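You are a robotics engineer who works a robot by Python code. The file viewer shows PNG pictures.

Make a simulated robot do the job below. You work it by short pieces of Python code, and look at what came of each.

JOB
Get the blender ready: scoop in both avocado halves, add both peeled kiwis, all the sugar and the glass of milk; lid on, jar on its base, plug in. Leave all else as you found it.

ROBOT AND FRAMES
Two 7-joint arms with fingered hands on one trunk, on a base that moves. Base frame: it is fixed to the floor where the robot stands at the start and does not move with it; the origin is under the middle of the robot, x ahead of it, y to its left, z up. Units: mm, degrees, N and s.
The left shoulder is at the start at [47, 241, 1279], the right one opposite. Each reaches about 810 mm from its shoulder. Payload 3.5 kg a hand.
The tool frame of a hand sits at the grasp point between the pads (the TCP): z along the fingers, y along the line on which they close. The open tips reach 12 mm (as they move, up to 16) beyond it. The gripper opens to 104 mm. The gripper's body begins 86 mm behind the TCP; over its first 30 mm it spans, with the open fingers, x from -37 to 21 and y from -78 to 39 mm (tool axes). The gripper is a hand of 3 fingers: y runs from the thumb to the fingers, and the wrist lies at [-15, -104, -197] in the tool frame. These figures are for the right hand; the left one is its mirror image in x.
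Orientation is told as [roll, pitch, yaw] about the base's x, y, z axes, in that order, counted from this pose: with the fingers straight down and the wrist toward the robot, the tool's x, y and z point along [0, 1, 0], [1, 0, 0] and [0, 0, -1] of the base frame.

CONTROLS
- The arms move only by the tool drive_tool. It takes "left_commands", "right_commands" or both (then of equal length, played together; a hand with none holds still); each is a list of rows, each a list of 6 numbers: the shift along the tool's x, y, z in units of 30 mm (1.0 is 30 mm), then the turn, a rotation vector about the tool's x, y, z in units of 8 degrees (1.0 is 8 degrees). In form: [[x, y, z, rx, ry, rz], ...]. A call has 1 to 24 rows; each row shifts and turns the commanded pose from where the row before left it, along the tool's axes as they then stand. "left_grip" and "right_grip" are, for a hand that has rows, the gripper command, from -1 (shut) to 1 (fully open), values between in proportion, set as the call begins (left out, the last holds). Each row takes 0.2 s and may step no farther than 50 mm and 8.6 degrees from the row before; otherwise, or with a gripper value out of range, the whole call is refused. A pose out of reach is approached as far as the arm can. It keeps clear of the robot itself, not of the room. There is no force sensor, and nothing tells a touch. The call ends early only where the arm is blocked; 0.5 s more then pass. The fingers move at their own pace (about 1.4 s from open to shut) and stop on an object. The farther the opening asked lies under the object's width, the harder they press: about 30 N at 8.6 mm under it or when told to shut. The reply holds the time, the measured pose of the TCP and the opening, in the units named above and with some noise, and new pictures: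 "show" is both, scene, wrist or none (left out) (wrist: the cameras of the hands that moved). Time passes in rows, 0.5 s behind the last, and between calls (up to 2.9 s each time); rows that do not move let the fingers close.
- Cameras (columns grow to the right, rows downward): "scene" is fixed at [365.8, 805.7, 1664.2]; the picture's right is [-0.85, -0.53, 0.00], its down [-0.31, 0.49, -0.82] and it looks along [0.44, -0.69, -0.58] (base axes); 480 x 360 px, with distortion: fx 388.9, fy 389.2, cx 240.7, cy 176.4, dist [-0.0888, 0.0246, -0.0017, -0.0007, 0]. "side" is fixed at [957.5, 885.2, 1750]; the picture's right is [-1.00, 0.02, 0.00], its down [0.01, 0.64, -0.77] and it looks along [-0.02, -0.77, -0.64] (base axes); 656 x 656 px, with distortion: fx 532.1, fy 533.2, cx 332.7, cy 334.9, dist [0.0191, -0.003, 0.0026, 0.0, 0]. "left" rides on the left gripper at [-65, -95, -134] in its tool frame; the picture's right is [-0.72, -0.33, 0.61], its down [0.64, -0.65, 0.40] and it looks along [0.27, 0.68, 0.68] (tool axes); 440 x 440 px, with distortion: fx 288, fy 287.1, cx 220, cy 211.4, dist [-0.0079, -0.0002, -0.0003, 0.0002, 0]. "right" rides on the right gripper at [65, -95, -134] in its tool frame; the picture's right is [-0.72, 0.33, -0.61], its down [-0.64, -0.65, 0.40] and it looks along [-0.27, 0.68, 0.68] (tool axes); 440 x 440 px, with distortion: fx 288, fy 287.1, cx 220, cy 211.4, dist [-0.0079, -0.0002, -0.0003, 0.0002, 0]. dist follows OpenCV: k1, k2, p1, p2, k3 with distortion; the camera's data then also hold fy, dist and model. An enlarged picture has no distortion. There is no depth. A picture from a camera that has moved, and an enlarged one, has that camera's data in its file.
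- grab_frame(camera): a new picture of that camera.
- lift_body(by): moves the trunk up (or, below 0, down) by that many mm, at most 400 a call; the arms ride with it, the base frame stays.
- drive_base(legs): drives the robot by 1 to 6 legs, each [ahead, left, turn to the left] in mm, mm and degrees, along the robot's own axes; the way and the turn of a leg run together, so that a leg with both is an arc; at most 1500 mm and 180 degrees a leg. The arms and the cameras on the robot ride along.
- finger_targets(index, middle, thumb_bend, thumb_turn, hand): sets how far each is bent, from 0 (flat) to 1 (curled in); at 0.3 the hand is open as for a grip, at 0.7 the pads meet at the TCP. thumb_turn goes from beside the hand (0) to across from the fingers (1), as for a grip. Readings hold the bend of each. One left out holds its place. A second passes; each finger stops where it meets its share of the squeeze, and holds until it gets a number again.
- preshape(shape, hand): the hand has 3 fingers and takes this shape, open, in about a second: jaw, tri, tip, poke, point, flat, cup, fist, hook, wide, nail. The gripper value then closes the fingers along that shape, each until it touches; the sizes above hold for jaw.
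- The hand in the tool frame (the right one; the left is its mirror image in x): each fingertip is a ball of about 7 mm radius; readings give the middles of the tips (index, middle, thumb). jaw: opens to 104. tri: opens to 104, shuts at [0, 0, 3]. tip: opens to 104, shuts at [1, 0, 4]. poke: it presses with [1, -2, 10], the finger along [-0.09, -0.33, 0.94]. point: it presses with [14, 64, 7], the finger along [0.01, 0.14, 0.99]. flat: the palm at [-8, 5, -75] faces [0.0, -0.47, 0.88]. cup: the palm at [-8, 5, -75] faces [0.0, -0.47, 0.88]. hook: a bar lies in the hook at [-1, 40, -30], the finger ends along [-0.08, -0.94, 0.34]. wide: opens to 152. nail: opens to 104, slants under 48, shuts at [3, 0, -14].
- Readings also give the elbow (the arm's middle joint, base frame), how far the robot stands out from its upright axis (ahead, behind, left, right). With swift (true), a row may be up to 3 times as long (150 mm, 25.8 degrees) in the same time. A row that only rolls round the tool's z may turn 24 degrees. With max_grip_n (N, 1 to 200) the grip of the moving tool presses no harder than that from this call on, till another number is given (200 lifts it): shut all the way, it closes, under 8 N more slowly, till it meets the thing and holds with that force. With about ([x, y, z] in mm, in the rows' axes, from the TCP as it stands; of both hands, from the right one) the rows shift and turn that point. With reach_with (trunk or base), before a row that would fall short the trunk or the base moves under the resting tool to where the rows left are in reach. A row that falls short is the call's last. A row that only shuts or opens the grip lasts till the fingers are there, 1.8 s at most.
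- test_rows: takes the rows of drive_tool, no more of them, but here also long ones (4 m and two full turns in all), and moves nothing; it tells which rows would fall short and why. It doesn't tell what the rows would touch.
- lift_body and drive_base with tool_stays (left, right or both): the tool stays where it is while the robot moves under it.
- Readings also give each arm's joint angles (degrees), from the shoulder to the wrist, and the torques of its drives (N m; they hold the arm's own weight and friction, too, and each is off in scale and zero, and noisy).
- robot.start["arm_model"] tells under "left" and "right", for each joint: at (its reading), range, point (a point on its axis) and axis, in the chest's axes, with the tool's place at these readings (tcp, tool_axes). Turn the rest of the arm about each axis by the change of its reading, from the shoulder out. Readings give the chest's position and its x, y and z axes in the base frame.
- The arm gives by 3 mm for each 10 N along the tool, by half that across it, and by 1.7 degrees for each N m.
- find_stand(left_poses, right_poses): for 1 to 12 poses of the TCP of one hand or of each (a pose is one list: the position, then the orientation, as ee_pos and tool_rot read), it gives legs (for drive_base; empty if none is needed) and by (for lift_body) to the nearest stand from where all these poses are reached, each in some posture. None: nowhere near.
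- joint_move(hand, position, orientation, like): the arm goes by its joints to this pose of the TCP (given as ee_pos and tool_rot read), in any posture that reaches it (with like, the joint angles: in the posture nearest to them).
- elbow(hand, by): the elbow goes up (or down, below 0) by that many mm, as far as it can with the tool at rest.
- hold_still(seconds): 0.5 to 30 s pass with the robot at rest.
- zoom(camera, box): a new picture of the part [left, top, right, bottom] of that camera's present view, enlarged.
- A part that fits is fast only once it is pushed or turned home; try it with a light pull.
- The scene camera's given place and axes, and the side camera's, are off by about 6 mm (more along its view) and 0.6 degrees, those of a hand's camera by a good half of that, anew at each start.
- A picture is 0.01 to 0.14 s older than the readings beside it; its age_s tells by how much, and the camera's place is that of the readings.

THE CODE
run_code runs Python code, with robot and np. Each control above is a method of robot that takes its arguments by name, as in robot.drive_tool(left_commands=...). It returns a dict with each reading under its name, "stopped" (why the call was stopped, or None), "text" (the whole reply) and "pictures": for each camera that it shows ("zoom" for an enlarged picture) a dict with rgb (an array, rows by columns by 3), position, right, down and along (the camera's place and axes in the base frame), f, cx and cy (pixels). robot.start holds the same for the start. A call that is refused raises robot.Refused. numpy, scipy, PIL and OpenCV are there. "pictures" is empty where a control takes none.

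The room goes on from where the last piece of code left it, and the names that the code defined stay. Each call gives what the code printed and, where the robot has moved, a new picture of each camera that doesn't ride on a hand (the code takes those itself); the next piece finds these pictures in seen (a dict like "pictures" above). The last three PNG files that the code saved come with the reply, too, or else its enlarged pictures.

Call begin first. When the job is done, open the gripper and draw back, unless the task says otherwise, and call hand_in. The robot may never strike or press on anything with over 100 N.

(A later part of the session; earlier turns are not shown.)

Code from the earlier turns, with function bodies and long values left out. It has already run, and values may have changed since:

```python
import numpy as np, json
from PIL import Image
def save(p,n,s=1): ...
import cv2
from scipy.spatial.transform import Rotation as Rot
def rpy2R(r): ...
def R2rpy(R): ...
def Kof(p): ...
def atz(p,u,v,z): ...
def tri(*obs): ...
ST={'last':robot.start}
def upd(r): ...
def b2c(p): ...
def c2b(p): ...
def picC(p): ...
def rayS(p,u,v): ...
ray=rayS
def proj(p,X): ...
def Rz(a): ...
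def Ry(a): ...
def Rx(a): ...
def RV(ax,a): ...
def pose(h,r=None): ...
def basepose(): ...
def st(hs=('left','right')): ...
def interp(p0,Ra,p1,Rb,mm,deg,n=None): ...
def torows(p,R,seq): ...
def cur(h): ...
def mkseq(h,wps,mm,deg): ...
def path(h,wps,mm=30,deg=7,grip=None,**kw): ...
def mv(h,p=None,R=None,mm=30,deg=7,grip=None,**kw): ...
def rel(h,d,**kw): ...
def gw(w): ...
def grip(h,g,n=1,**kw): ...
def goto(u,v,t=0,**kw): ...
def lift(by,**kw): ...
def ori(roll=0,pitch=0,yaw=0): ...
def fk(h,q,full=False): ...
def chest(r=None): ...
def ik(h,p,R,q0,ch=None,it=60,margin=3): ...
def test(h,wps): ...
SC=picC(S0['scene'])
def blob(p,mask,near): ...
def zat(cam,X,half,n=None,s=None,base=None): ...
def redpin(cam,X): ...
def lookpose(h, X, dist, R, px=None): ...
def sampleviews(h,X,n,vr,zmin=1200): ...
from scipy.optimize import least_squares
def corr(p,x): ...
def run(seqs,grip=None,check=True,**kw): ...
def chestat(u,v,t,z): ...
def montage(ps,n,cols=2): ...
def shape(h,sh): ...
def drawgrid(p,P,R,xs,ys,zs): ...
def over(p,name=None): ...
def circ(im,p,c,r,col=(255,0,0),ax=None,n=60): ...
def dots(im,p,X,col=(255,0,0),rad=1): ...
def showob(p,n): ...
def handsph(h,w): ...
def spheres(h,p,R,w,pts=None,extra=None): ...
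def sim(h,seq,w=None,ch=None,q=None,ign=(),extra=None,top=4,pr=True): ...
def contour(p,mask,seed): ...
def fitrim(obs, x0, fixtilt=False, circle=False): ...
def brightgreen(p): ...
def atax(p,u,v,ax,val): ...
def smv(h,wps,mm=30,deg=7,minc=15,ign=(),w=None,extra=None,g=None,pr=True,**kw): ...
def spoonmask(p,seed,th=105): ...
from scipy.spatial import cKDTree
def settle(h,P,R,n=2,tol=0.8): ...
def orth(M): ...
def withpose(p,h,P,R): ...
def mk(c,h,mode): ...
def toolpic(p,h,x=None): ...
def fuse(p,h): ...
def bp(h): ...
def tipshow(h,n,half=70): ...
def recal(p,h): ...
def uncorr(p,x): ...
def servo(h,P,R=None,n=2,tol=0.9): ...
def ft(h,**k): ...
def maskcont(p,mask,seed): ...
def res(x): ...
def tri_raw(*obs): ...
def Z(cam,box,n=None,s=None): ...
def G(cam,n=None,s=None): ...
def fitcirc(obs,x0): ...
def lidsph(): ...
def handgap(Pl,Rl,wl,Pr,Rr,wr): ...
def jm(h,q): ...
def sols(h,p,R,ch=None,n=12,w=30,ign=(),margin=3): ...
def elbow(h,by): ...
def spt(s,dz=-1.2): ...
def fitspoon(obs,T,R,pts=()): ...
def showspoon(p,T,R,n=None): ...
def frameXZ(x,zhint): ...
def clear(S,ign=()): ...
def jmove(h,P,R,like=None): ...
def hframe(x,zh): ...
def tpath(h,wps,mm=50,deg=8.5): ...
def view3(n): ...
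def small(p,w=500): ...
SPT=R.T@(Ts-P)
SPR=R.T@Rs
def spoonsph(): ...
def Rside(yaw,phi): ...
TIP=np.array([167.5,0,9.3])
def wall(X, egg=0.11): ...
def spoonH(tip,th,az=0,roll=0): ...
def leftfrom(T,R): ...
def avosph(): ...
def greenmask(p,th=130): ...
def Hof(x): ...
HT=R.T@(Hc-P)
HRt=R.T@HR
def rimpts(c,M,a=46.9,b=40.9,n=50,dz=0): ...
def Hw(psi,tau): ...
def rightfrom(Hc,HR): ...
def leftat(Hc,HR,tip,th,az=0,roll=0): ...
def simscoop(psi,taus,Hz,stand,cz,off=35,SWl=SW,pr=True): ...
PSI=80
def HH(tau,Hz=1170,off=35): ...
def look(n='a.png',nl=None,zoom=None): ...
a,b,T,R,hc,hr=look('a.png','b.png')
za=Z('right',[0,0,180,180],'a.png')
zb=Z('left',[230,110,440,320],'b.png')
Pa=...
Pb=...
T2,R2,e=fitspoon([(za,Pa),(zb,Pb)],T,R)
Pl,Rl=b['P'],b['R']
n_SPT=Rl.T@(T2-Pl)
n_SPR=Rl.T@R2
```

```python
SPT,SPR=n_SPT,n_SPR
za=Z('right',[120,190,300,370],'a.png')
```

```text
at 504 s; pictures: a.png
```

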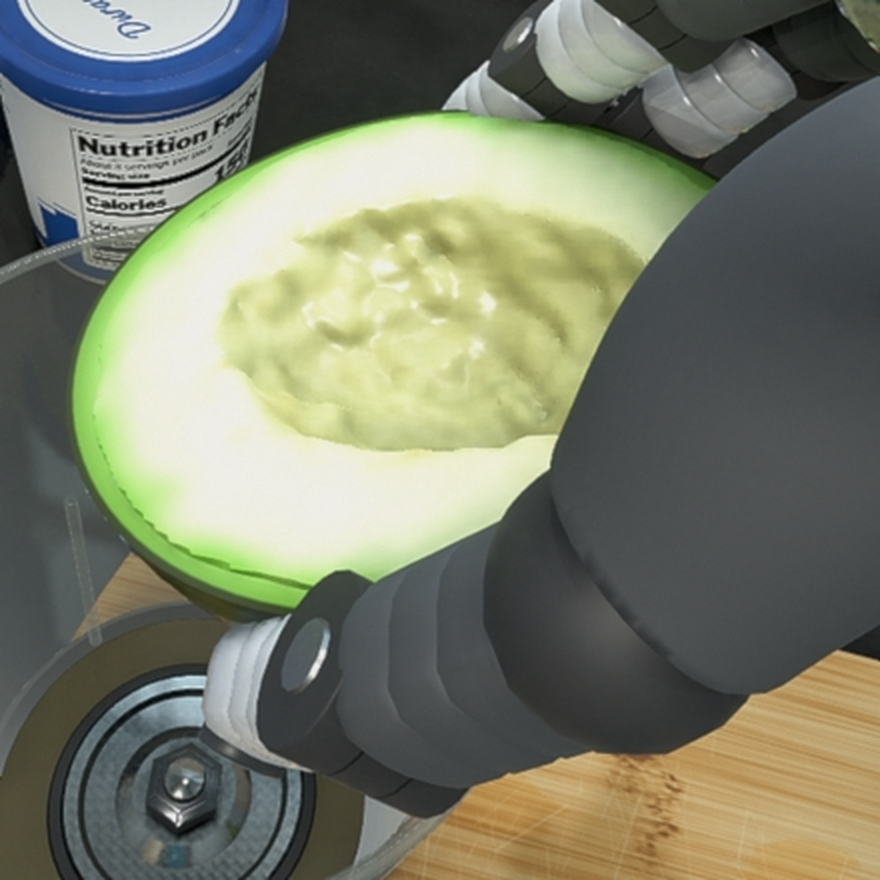

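```python
def fithalf(obs,hc,hr,a=46.9,b=40.9,wt=.25,wr=.08):
    def mk(x): return hc+hr@x[:3], hr@Rot.from_rotvec(np.radians(x[3:])).as_matrix()
    def f(x):
        c,M=mk(x); X=rimpts(c,M,a,b,n=400); r=[]
        for p,P in obs:
            uv=proj(p,X); d,i=cKDTree(uv).query(P,k=2); A,B=uv[i[:,0]],uv[i[:,1]]; e=B-A; L=np.linalg.norm(e,axis=1)+1e-9
            dist=((P-A)[:,0]*e[:,1]-(P-A)[:,1]*e[:,0])/L*np.sign(i[:,1]-i[:,0])
            r+=list(dist*np.linalg.norm(c-p['position'])/(p['f']*p.get('s',1)))
        return np.r_[r,x[:3]*wt,x[3:]*wr]
    s=least_squares(f,np.zeros(6),diff_step=None,x_scale=1.,method='lm'); print('dx',s.x,'rms',np.sqrt(np.mean(s.fun[:-6]**2)).round(2)); return mk(s.x)
Ph=np.array([(715,180),(650,146),(560,120),(460,112),(380,122),(290,150),(200,197),(135,255),(92,320),(75,390),(82,460),(115,520),(165,565),(230,595),(290,608)],float)
c2,M2=fithalf([(za,Ph)],hc,hr)
im=over(za); dots(im,za,rimpts(c2,M2,n=80),(255,0,0),2); dots(im,za,rimpts(hc,hr),(0,0,255),2); Image.fromarray(im).save('a.png')
```

```text
dx [ 1.4 -1.1  1.8  4.4 -1.3 -0.5] rms 0.19
at 504 s; pictures: a.png
```

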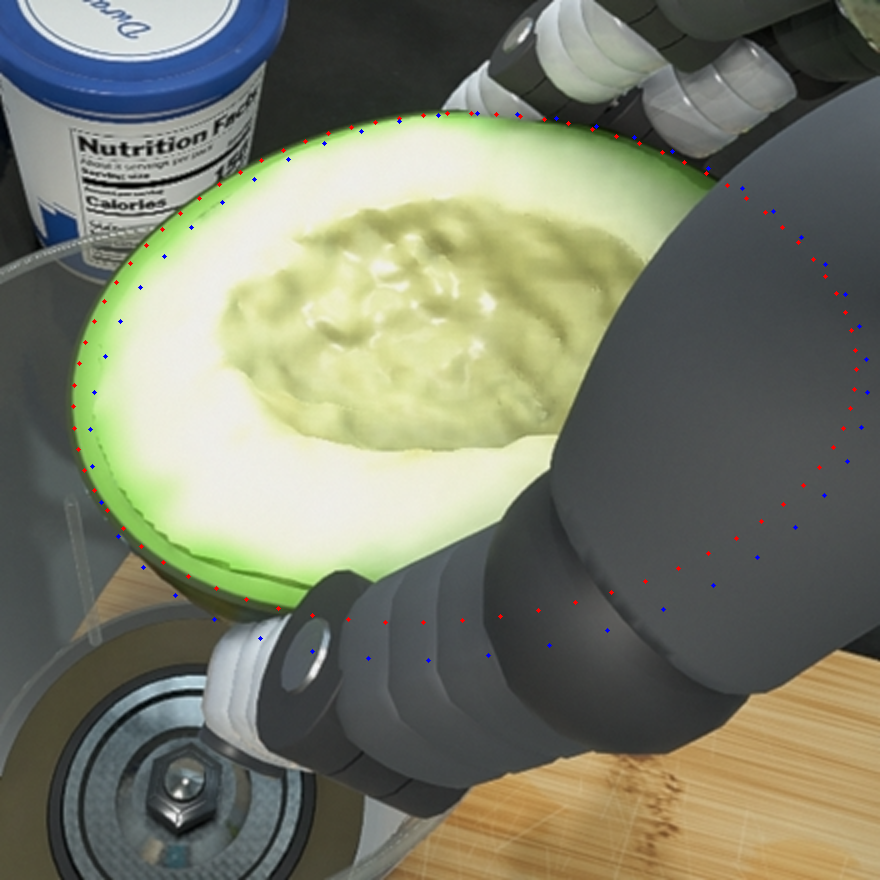

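```python
Pr,Rr=za['P'],za['R']; HT=Rr.T@(c2-Pr); HRt=Rr.T@M2; print(HT,HRt)
OFFL=np.zeros(3)
def scoop(wps,mm=6,deg=3,Hz=1170,off=35,minc=10,chk=True):
    # wps: (tip,th,tau[,az,roll]); interpolated from last state SC
    global SC
    L=[];Rr_=[]; s0=np.array(SC,float)
    for w in wps:
        s1=np.r_[w[0],w[1],w[2],(w[3] if len(w)>3 else 0),(w[4] if len(w)>4 else 0)].astype(float)
        n=int(max(1,np.ceil(np.linalg.norm(s1[:3]-s0[:3])/mm),np.ceil((np.abs(s1[3:]-s0[3:]).max())/deg),np.ceil(abs((s1[3]+s1[4])-(s0[3]+s0[4]))/deg)))
        for i in range(1,n+1):
            s=s0+(s1-s0)*i/n; Hc,HR=HH(s[4],Hz,off); P,R=leftat(Hc,HR,s[:3],s[3],s[5],s[6]); L.append((P+OFFL,R)); Rr_.append(rightfrom(Hc,HR))
        s0=s1
    g=min(handgap(*l,0,*r,75)[0] for l,r in zip(L,Rr_))
    e1,b1,_=sim('left',L,w=0,extra=spoonsph(),pr=False); e2,b2,_=sim('right',Rr_,w=75,extra=avosph(),pr=False)
    if chk and (g<8 or b1[0][1][0]<minc or b2[0][1][0]<minc or max(e1,e2)>2): print(g,b1,b2,e1,e2); raise RuntimeError('close')
    run({'left':L,'right':Rr_}); SC=s0; print('gap',g,b1[0],b2[0],'w',ST['last']['right_gripper_width'],ST['last']['left_gripper_width'])
SC=[50,0,60,-5,20,0,0]
scoop([([50,0,55],-5,20)],mm=3)
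scoop([([37,0,10],-5,20)],mm=10)
r=look('a.png','b.png',zoom=[60,110,320,370])
```

```text
[ 3.   1.8 -7.1] [[ 0.6  0.1  0.8]
 [ 0.  -1.   0.1]
 [ 0.8 -0.  -0.6]]
gap 67.3 ('jar', (110, 1, 49)) ('jar', (30, 0, 43)) w 74.8 0.0
gap 43.7 ('jar', (72, 4, 49)) ('jar', (30, 0, 43)) w 74.8 0.0
tip in H (nominal) [34.8 -0.7  9.6]
at 506 s; pictures: scene, side, a.png, b.png
```

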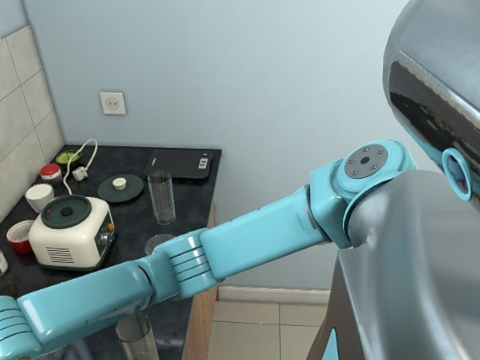

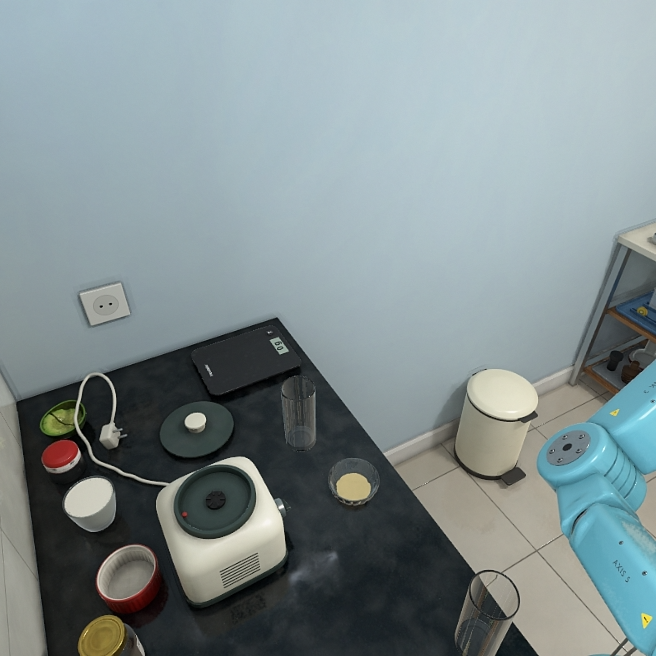

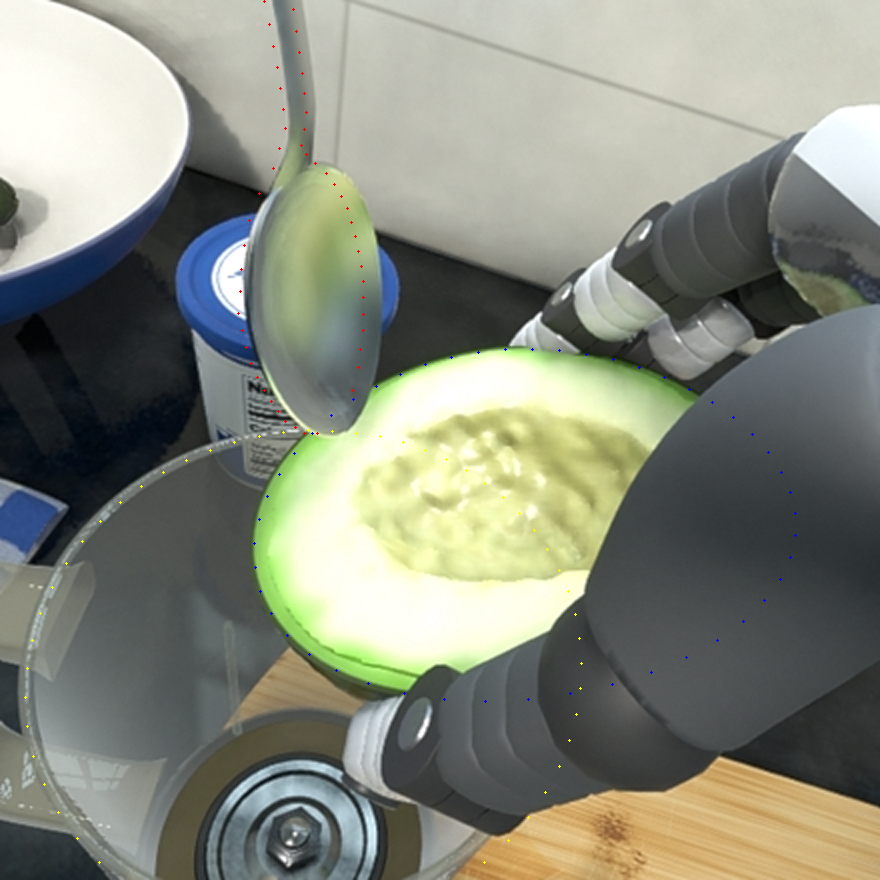

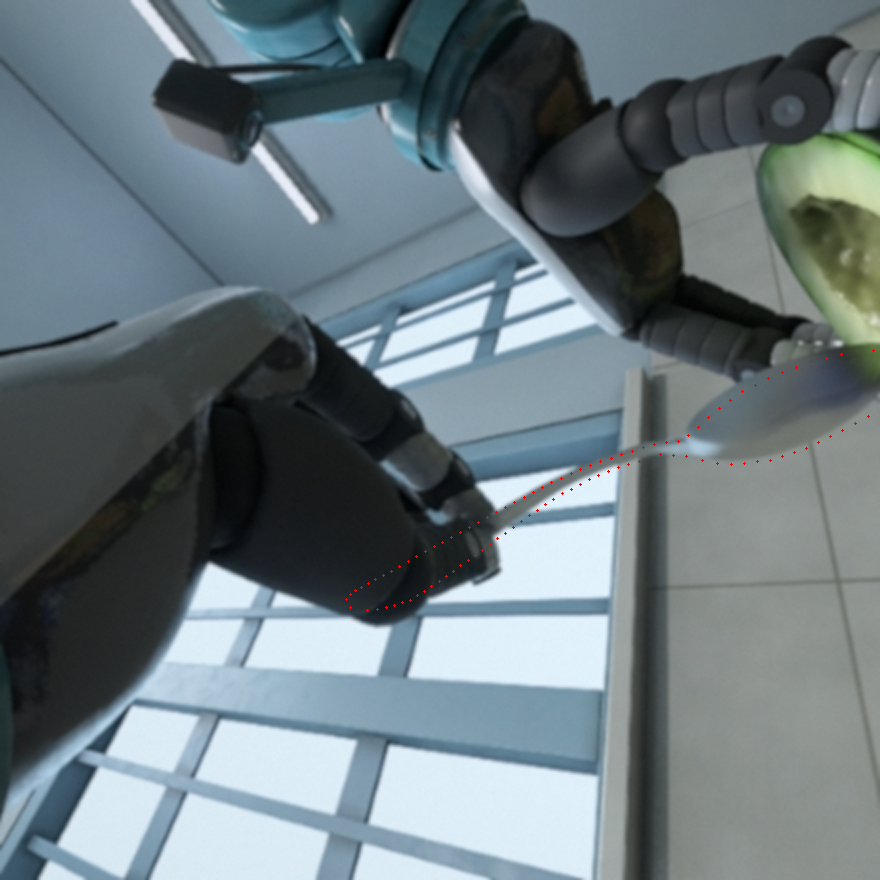

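```python
scoop([([40,0,8],-5,20),([40,0,-3],-5,20)],mm=3)
r=look('a.png','b.png',zoom=[60,110,320,370])
```

```text
gap 45.0 ('jar', (59, 5, 49)) ('jar', (30, 0, 43)) w 74.9 0.0
tip in H (nominal) [38.3 -1.2 -3. ]
at 508 s; pictures: scene, side, a.png, b.png
```

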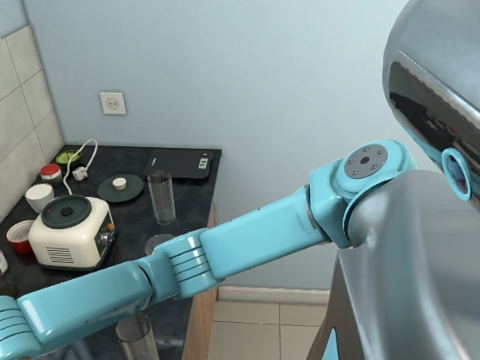

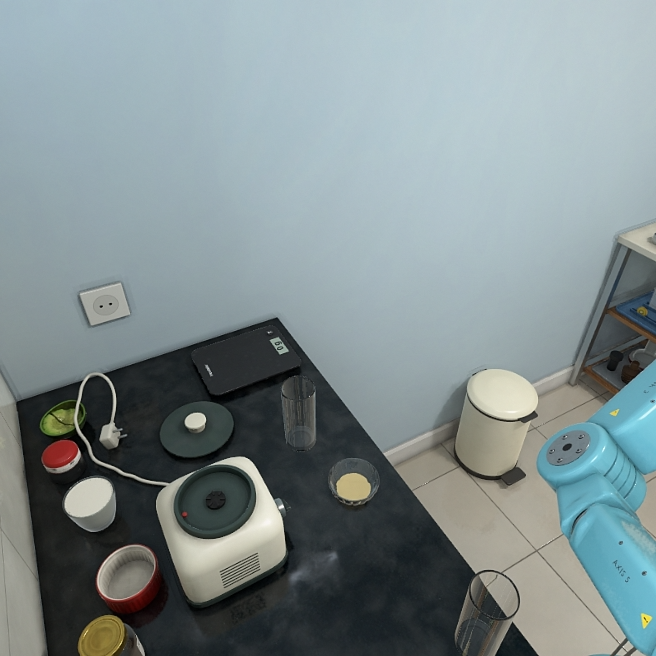

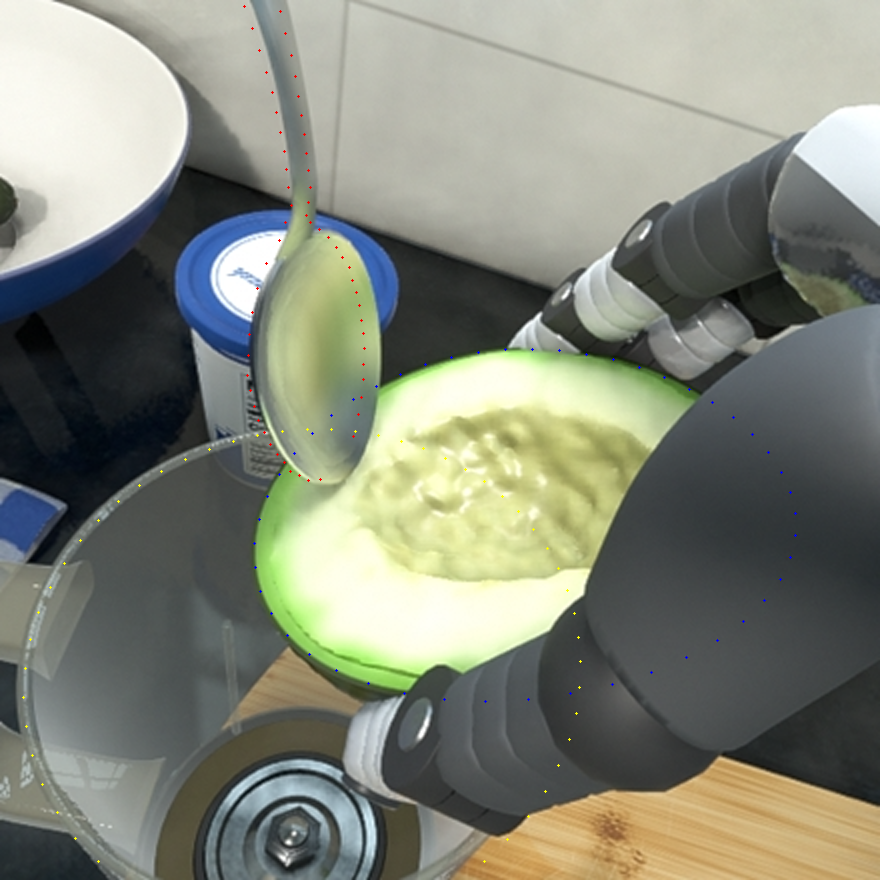

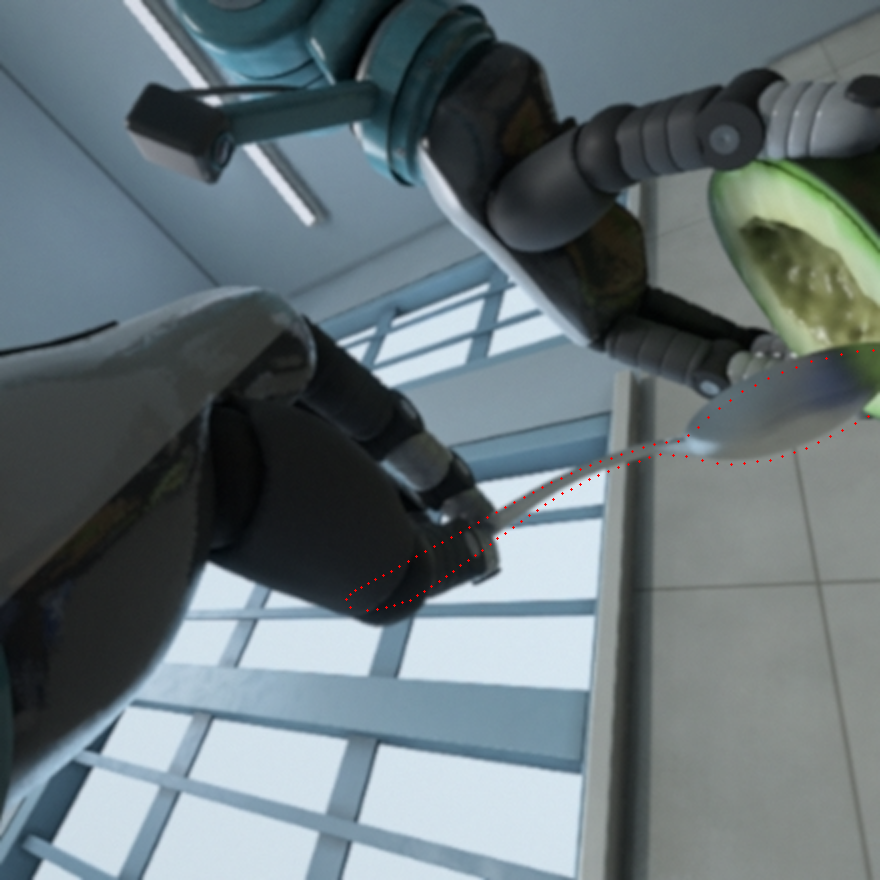

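```python
ZB=[60,110,320,370]
scoop([([39,0,-11],-5,20)],mm=2)
r=look('a.png','b.png',zoom=ZB)
```

```text
gap 43.4 ('jar', (52, 4, 49)) ('jar', (30, 0, 43)) w 74.8 0.0
tip in H (nominal) [ 36.2  -1.3 -11.6]
at 509 s; pictures: scene, side, a.png, b.png
```

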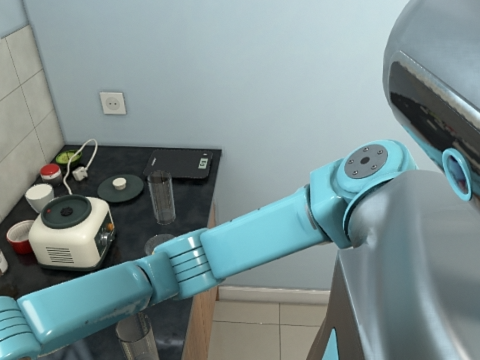

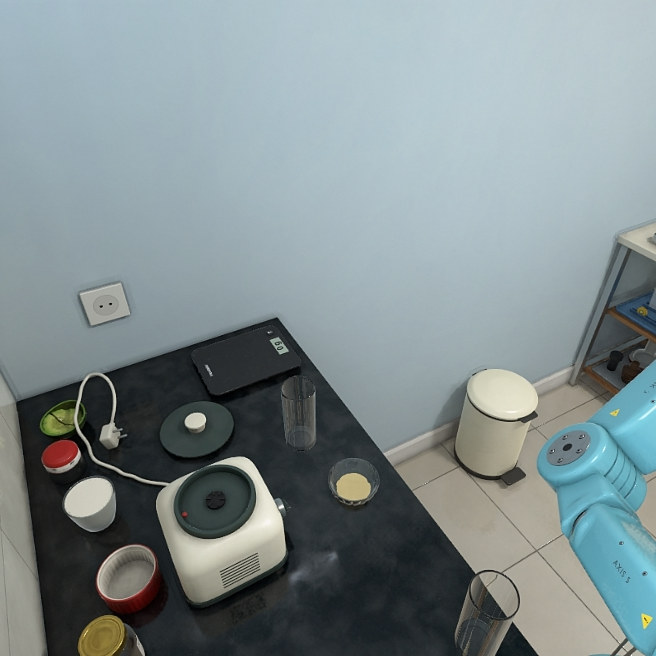

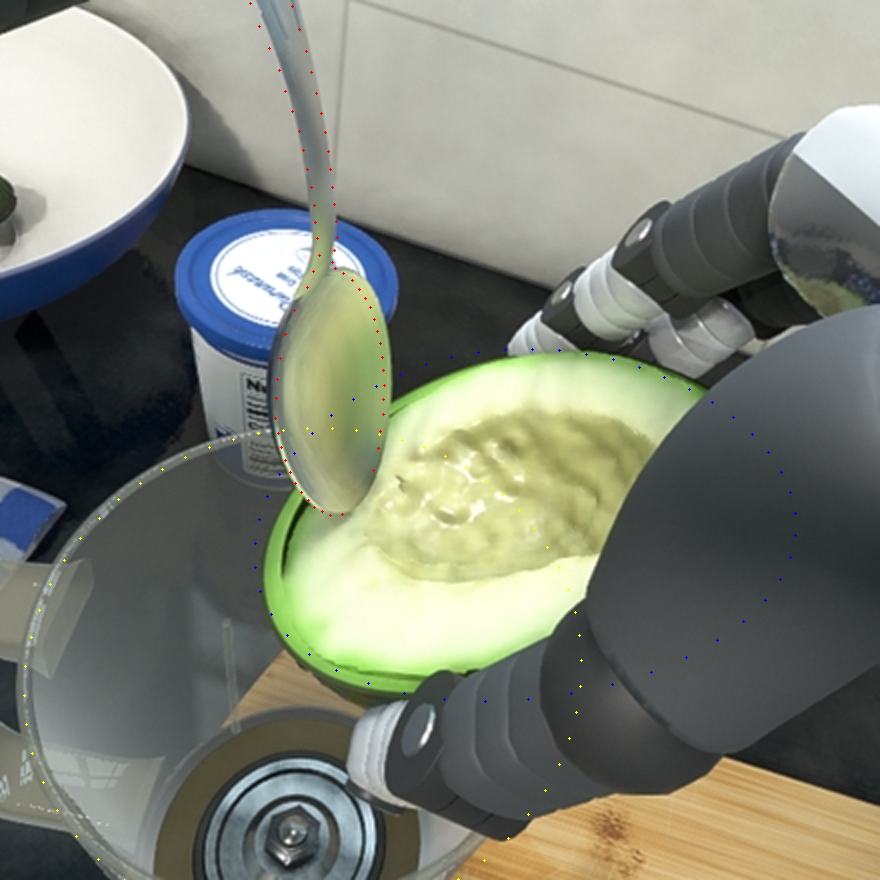

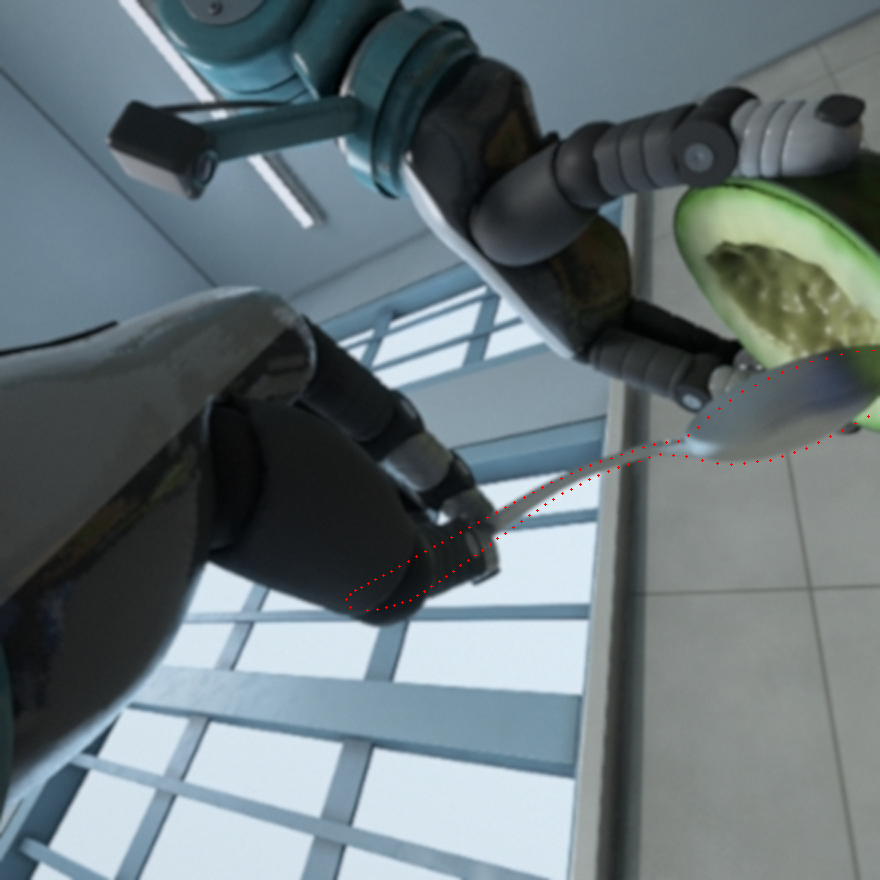

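```python
zc=Z('right',[110,210,230,330],'c.png')
scoop([([40,0,12],-5,20)],mm=4)
r=look('a.png',zoom=ZB)
zd=Z('right',[110,190,290,370],'b.png')
```

```text
gap 44.0 ('jar', (55, 0, 49)) ('jar', (30, 0, 43)) w 74.8 0.0
tip in H (nominal) [37.9 -1.3 12.3]
at 511 s; pictures: scene, side, c.png, a.png, b.png
```

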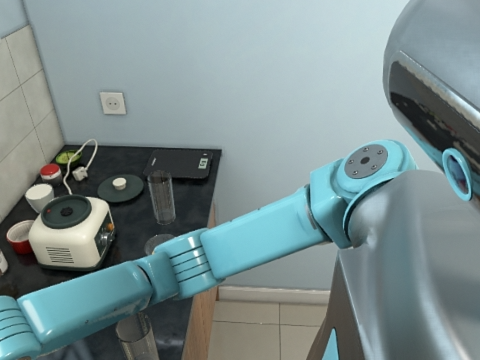

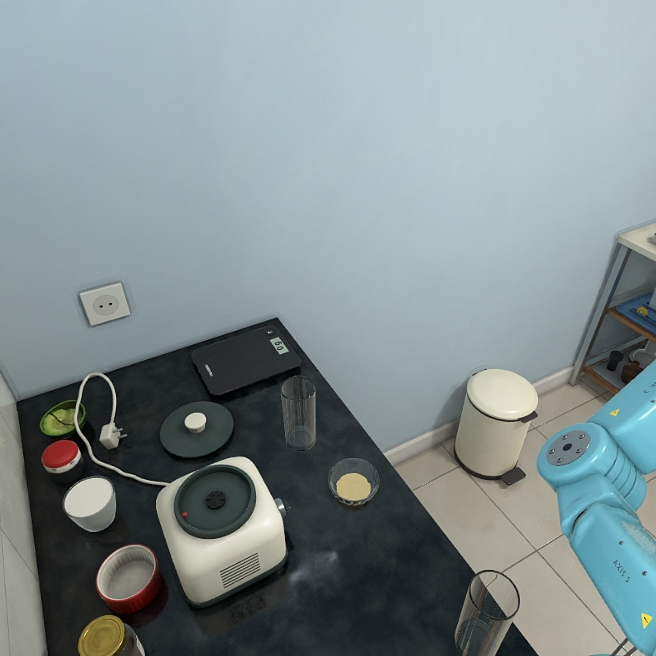

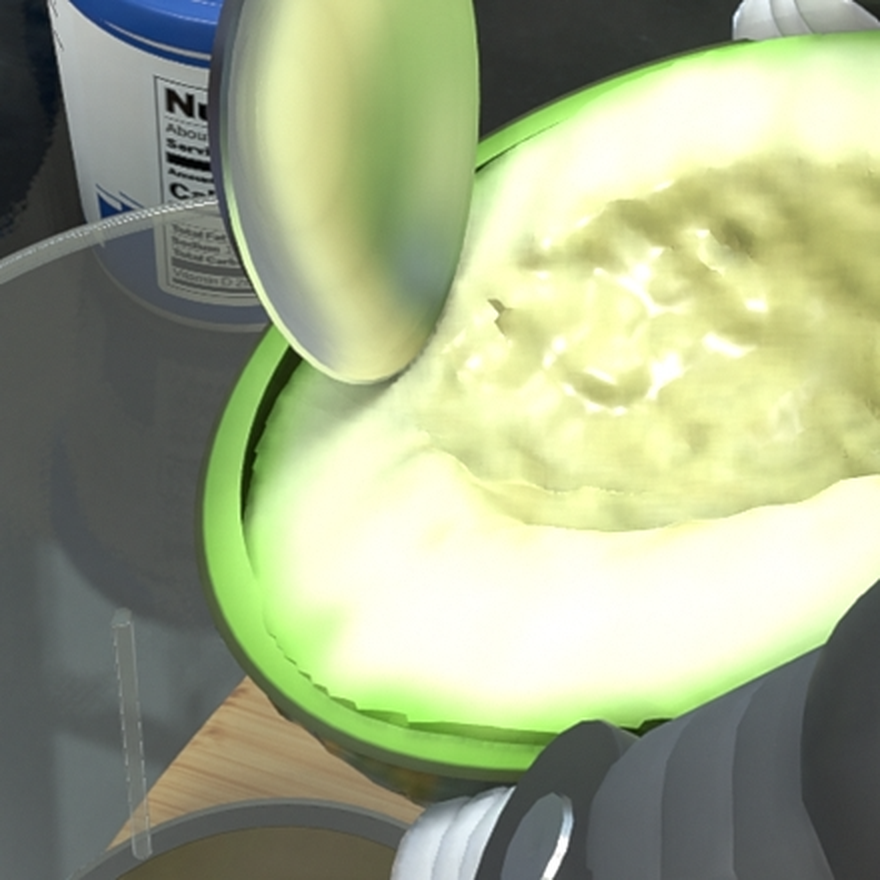

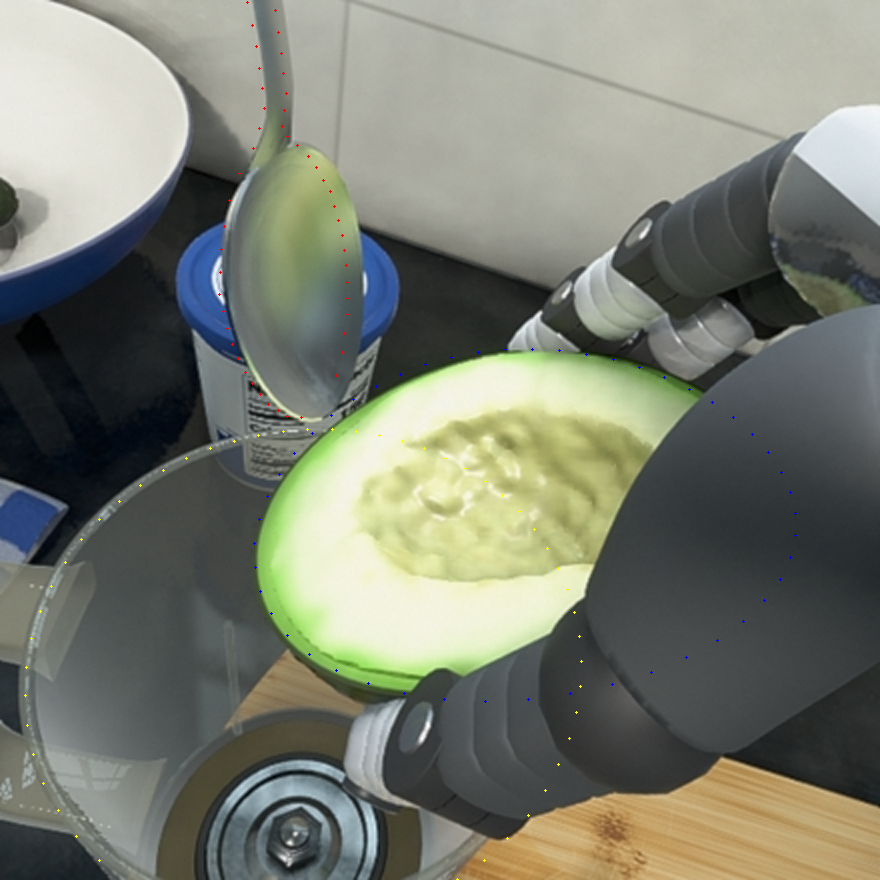

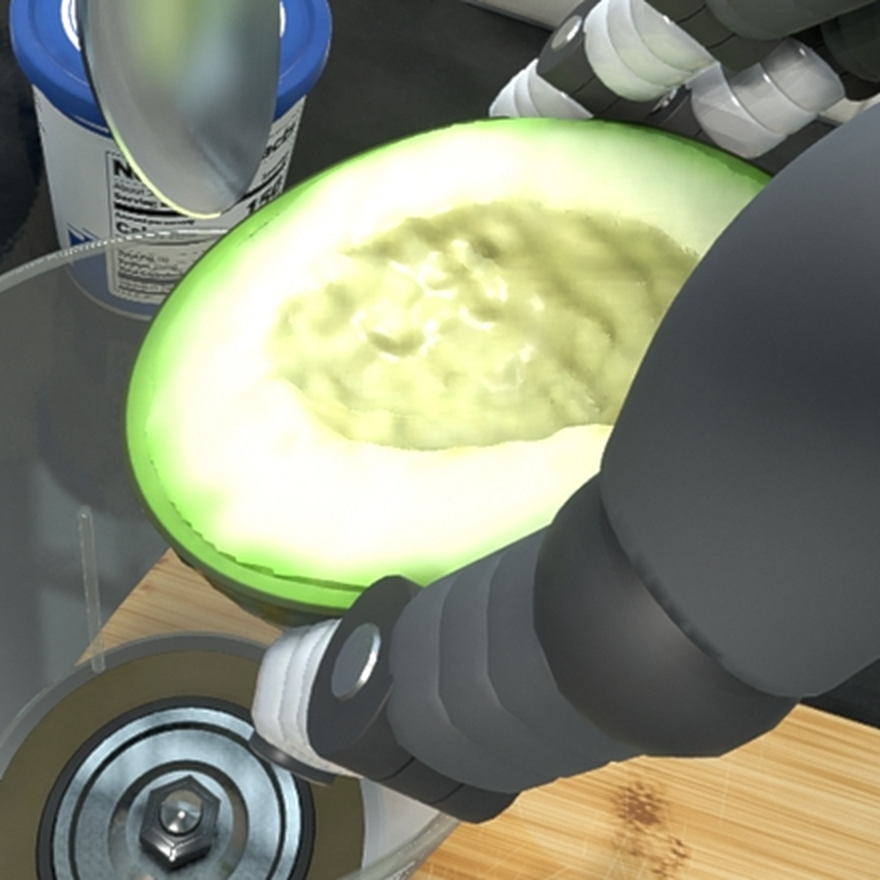

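```python
def autohalf(p,hc,hr,excl=(),show=None,it=2):
    a=over(p).astype(float); m=(a[...,1]>120)&(a[...,1]>a[...,2]+45)&(a[...,1]>a[...,0]+8)
    full=G('right',s=2); 
    c,M=hc,hr
    for k in range(it):
        X=rimpts(c,M,n=90); uv=proj(p,X); cen=proj(p,c); P=[]
        sc=p['f']*p.get('s',1)/np.linalg.norm(c-p['position'])
        for i in range(1,89):
            t=uv[i+1]-uv[i-1]; n=np.array([t[1],-t[0]]); n/=np.linalg.norm(n); n*=np.sign(n@(uv[i]-cen))
            ds=np.arange(-7,7.01,.15)*sc*(1 if k==0 else .5); Q=uv[i]+ds[:,None]*n
            if Q.min()<0 or Q[:,0].max()>a.shape[1]-1 or Q[:,1].max()>a.shape[0]-1: continue
            v=m[Q[:,1].round().astype(int),Q[:,0].round().astype(int)]
            if not v.any() or v[-1]: continue
            j=np.where(v)[0][-1]; q=Q[j]
            if any(x0<q[0]<x1 and y0<q[1]<y1 for x0,y0,x1,y1 in excl): continue
            o,w=ray(p,*q); uf=proj(full,o+w*200)
            # thumb outline in the x2 picture
            if cv2.pointPolygonTest(np.array([(315,640),(375,608),(460,565),(470,510),(530,445),(600,400),(880,400),(880,880),(315,880)],np.float32),(float(uf[0]),float(uf[1])),False)>0: continue
            P.append(q)
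        P=np.array(P); c,M=fithalf([(p,P)],hc,hr)
    if show:
        im=over(p); dots(im,p,rimpts(c,M,n=80),(255,0,0),1)
        for q in P: cv2.circle(im,(int(q[0]),int(q[1])),2,(0,0,255),-1)
        dots(im,p,c+np.outer(np.linspace(-45,45,19),M[:,0]),(255,0,255),2)
        Image.fromarray(im).save(show)
    return c,M
hc,hr=zd['P']+zd['R']@HT,zd['R']@HRt
c2,M2=autohalf(zd,hc,hr,excl=[(80,0,290,240)],show='a.png')
Hc,HR=HH(20)
for az in(-60,-30,0,30,60):
    print(az,[handgap(*leftat(Hc,HR,Rz(az)@[40,0,-5],th,az),0,*rightfrom(Hc,HR),75)[0] for th in(-30,-25,-20,-15,-10,-5)])
```

```text
dx [ 0.6  0.6 -0.3 -0.   3.5 -6.1] rms 0.14
dx [ 0.6  0.7 -0.2 -0.1  3.6 -6.2] rms 0.13
-60 [40.5, 49.0, 51.8, 54.5, 57.8, 61.7]
-30 [27.3, 36.0, 46.7, 54.7, 61.1, 67.9]
0 [0.8, 7.0, 13.6, 22.8, 33.5, 45.1]
30 [-22.4, -13.8, -11.0, -5.0, 0.7, 5.5]
60 [-27.8, -35.6, -38.4, -44.3, -47.9, -36.6]
at 511 s; pictures: a.png
```

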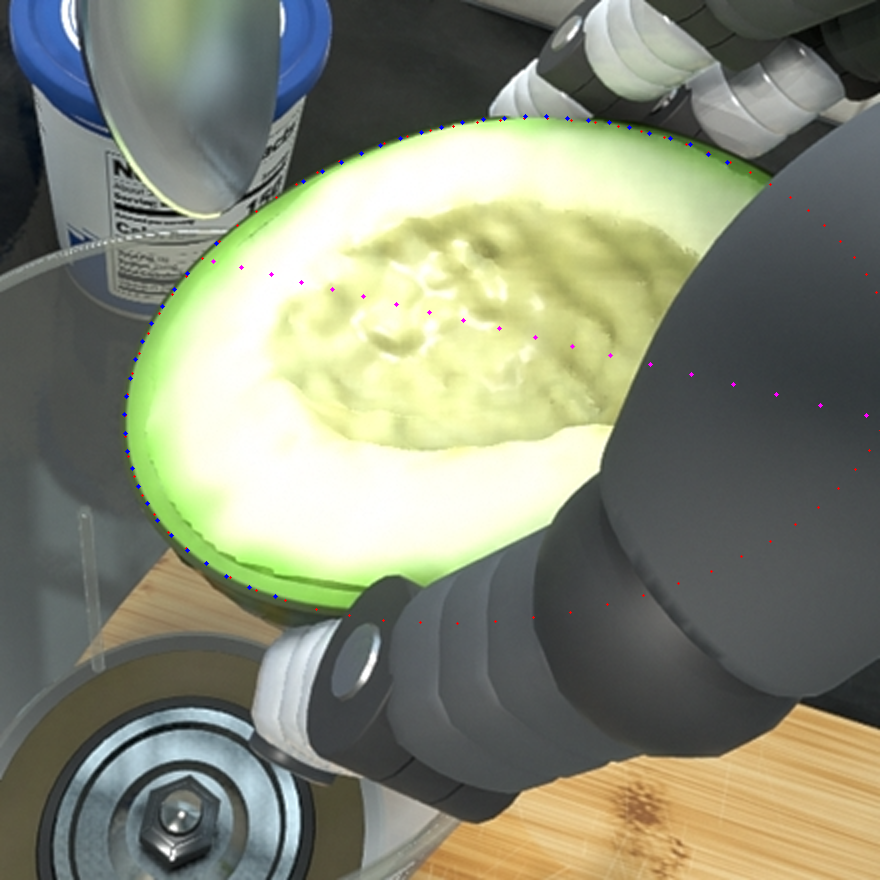

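```python
import re
def fithalf(obs,hc,hr,a=46.9,b=40.9,wt=.25,wr=np.array([.08,.08,.6])):
    def mk(x): return hc+hr@x[:3], hr@Rot.from_rotvec(np.radians(x[3:])).as_matrix()
    def f(x):
        c,M=mk(x); X=rimpts(c,M,a,b,n=400); r=[]
        for p,P in obs:
            uv=proj(p,X); d,i=cKDTree(uv).query(P,k=2); A,B=uv[i[:,0]],uv[i[:,1]]; e=B-A; L=np.linalg.norm(e,axis=1)+1e-9
            dist=((P-A)[:,0]*e[:,1]-(P-A)[:,1]*e[:,0])/L*np.sign(i[:,1]-i[:,0])
            r+=list(dist*np.linalg.norm(c-p['position'])/(p['f']*p.get('s',1)))
        return np.r_[r,x[:3]*wt,x[3:]*wr]
    s=least_squares(f,np.zeros(6),loss='soft_l1',f_scale=.5); print('dx',s.x,'rms',np.sqrt(np.mean(s.fun[:-6]**2)).round(2)); return mk(s.x)
c2,M2=autohalf(zd,hc,hr,excl=[(80,0,290,240)])
HT=zd['R'].T@(c2-zd['P']); HRt=zd['R'].T@M2
def W(r,z,th,tau,az,y=0): return (Rz(az)@[r,y,z],th,tau,az)
OFFL=Hw(PSI,20)@np.array([2,1,0.])
scoop([([40,0,16],-5,20)],mm=2)
scoop([W(38,14,-10,20,-35),W(38,8,-20,20,-35)],mm=6,deg=4)
st()
r=look('a.png','b.png',zoom=ZB)
```

```text
dx [ 0.5 -0.1 -0.5  0.2  3.  -0.2] rms 0.19
dx [ 0.5  0.  -0.4  0.2  3.2 -0.2] rms 0.18
gap 55.8 ('jar', (74, 0, 49)) ('jar', (30, 1, 43)) w 74.8 0.0
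gap 56.7 ('jar', (73, 11, 49)) ('jar', (30, 11, 43)) w 74.8 0.0
t 514.2 base [-293.  1112.1    0.3] chest [-282.5 1107.8 1379.8] trunk [-474.0, 280.0]
left [ 295.3 1177.8 1282.6] rpy [  96.3  -11.4 -142.1] w 0.0 jaw q [ 64.6  30.5 -60.2  59.8 -14.7  65.6   0.5] elb [ -15.4 1479.1 1268.7]
right [ 290.9 1138.1 1161.9] rpy [33.2 -4.4 -7.4] w 74.8 jaw q [ 53.5   9.5 -47.2  87.8  23.8 -68.8  69.6] elb [ -12.   838.  1211.7]
tip in H (nominal) [ 32.5 -20.9   7.3]
at 514 s; pictures: scene, side, a.png, b.png
```

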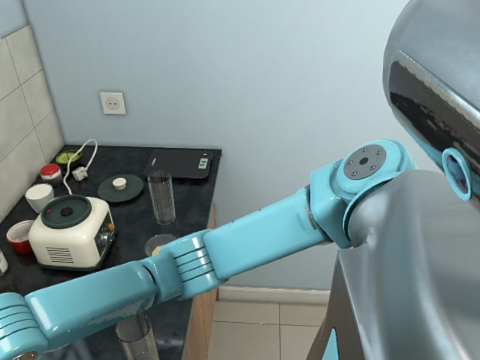

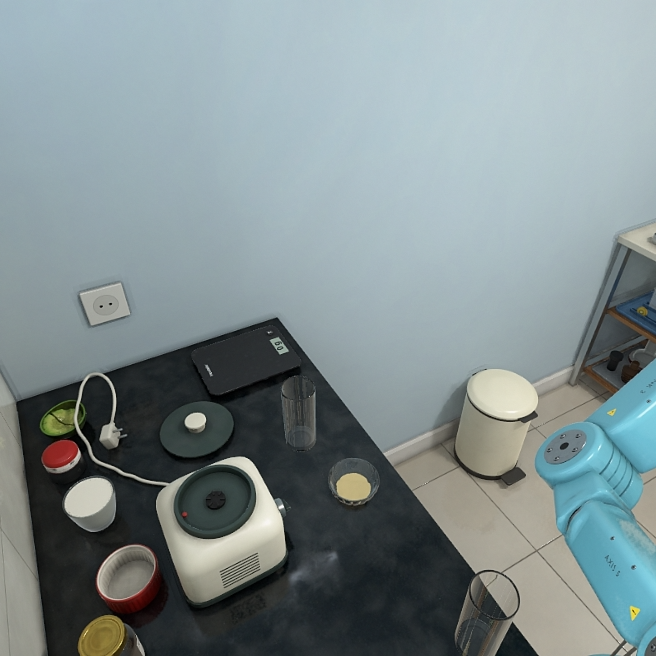

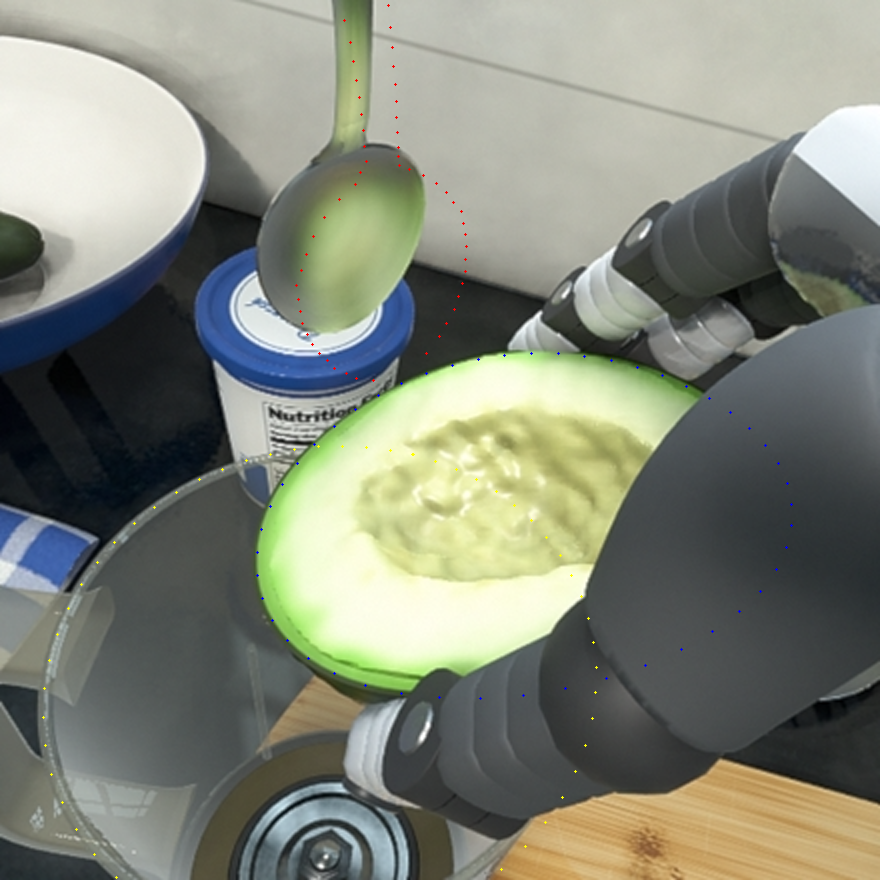

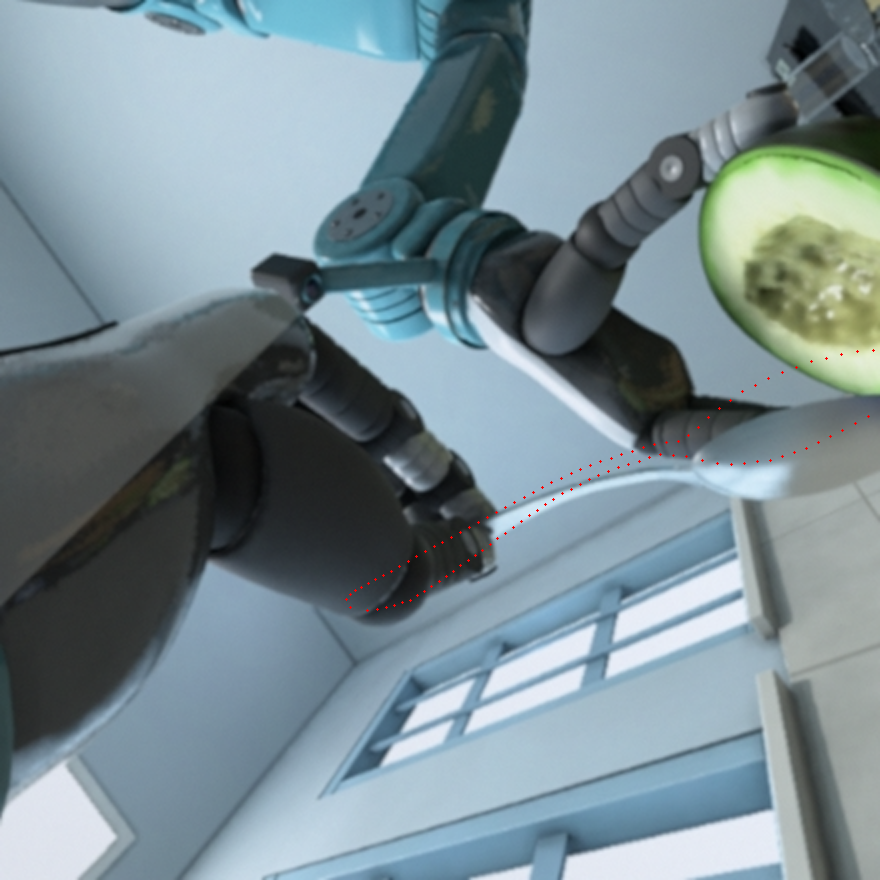

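```python
L=ST['last']
for k in L:
    if k.startswith('left') or k.startswith('right'): print(k,L[k])
Z('left',[170,190,290,310],'a.png')
```

```text
left_ee_pos [725.4, 941.8, 1282.6]
left_tool_rot [96.3, -11.4, -110.8]
left_gripper_width 0.0
left_shape jaw
left_bend [0.71, 0.7, 0.69, 1.0]
left_fingertips [[-5.0, 3.2, 2.9], [9.7, 5.7, 3.0], [1.3, -5.9, 2.0]]
left_joint angles [64.6, 30.5, -60.2, 59.8, -14.7, 65.6, 0.5]
left_joint torques [14.94, 1.84, 4.61, 2.11, 0.87, 0.11, 0.01]
left_elbow [303.4, 1037.8, 1268.7]
right_ee_pos [742.3, 905.6, 1161.9]
right_tool_rot [33.2, -4.4, 23.9]
right_gripper_width 74.8
right_shape jaw
right_bend [0.4, 0.46, 0.42, 0.99]
right_fingertips [[5.7, 44.3, 5.9], [-12.2, 38.0, 3.8], [0.2, -42.1, 4.0]]
right_joint angles [53.5, 9.5, -47.2, 87.8, 23.8, -68.8, 69.6]
right_joint torques [12.4, -1.84, 5.31, 2.82, -0.45, 0.88, 0.01]
right_elbow [639.4, 491.8, 1211.7]
left joints allow a turn about the tool's z of [140.0, -140.0]
right joints allow a turn about the tool's z of [90.0, -50.0]
at 514 s; pictures: a.png
```

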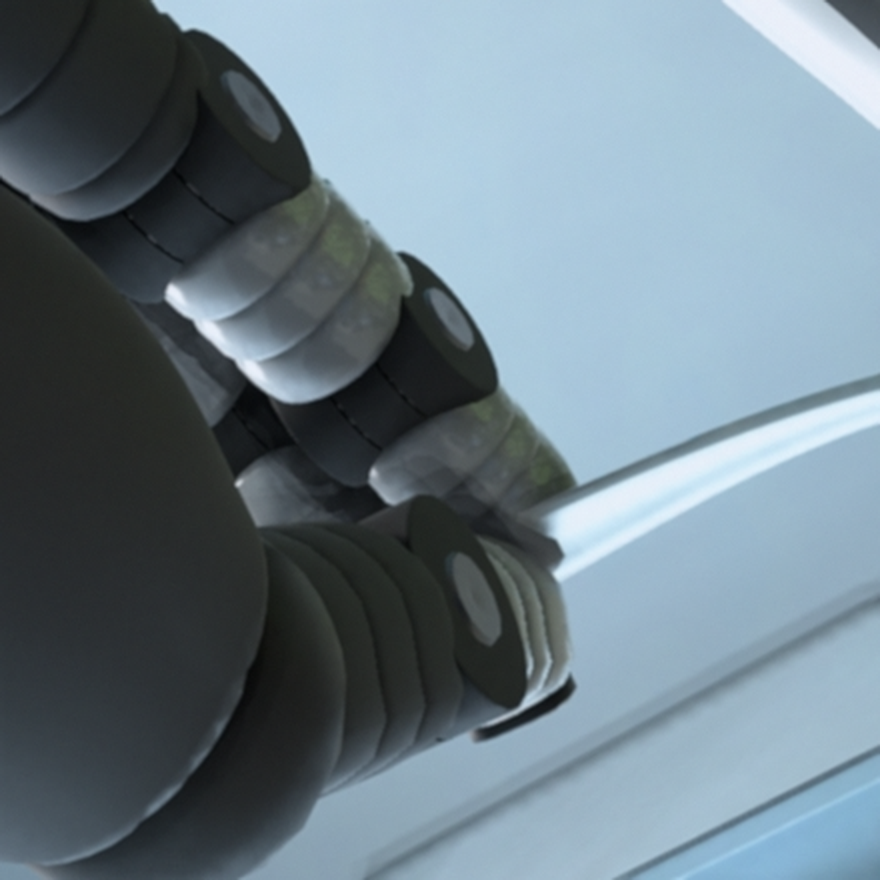

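```python
za=Z('right',[90,90,250,250],'a.png'); zb=Z('left',[230,130,440,340],'b.png')
```

```text
at 514 s; pictures: a.png, b.png
```

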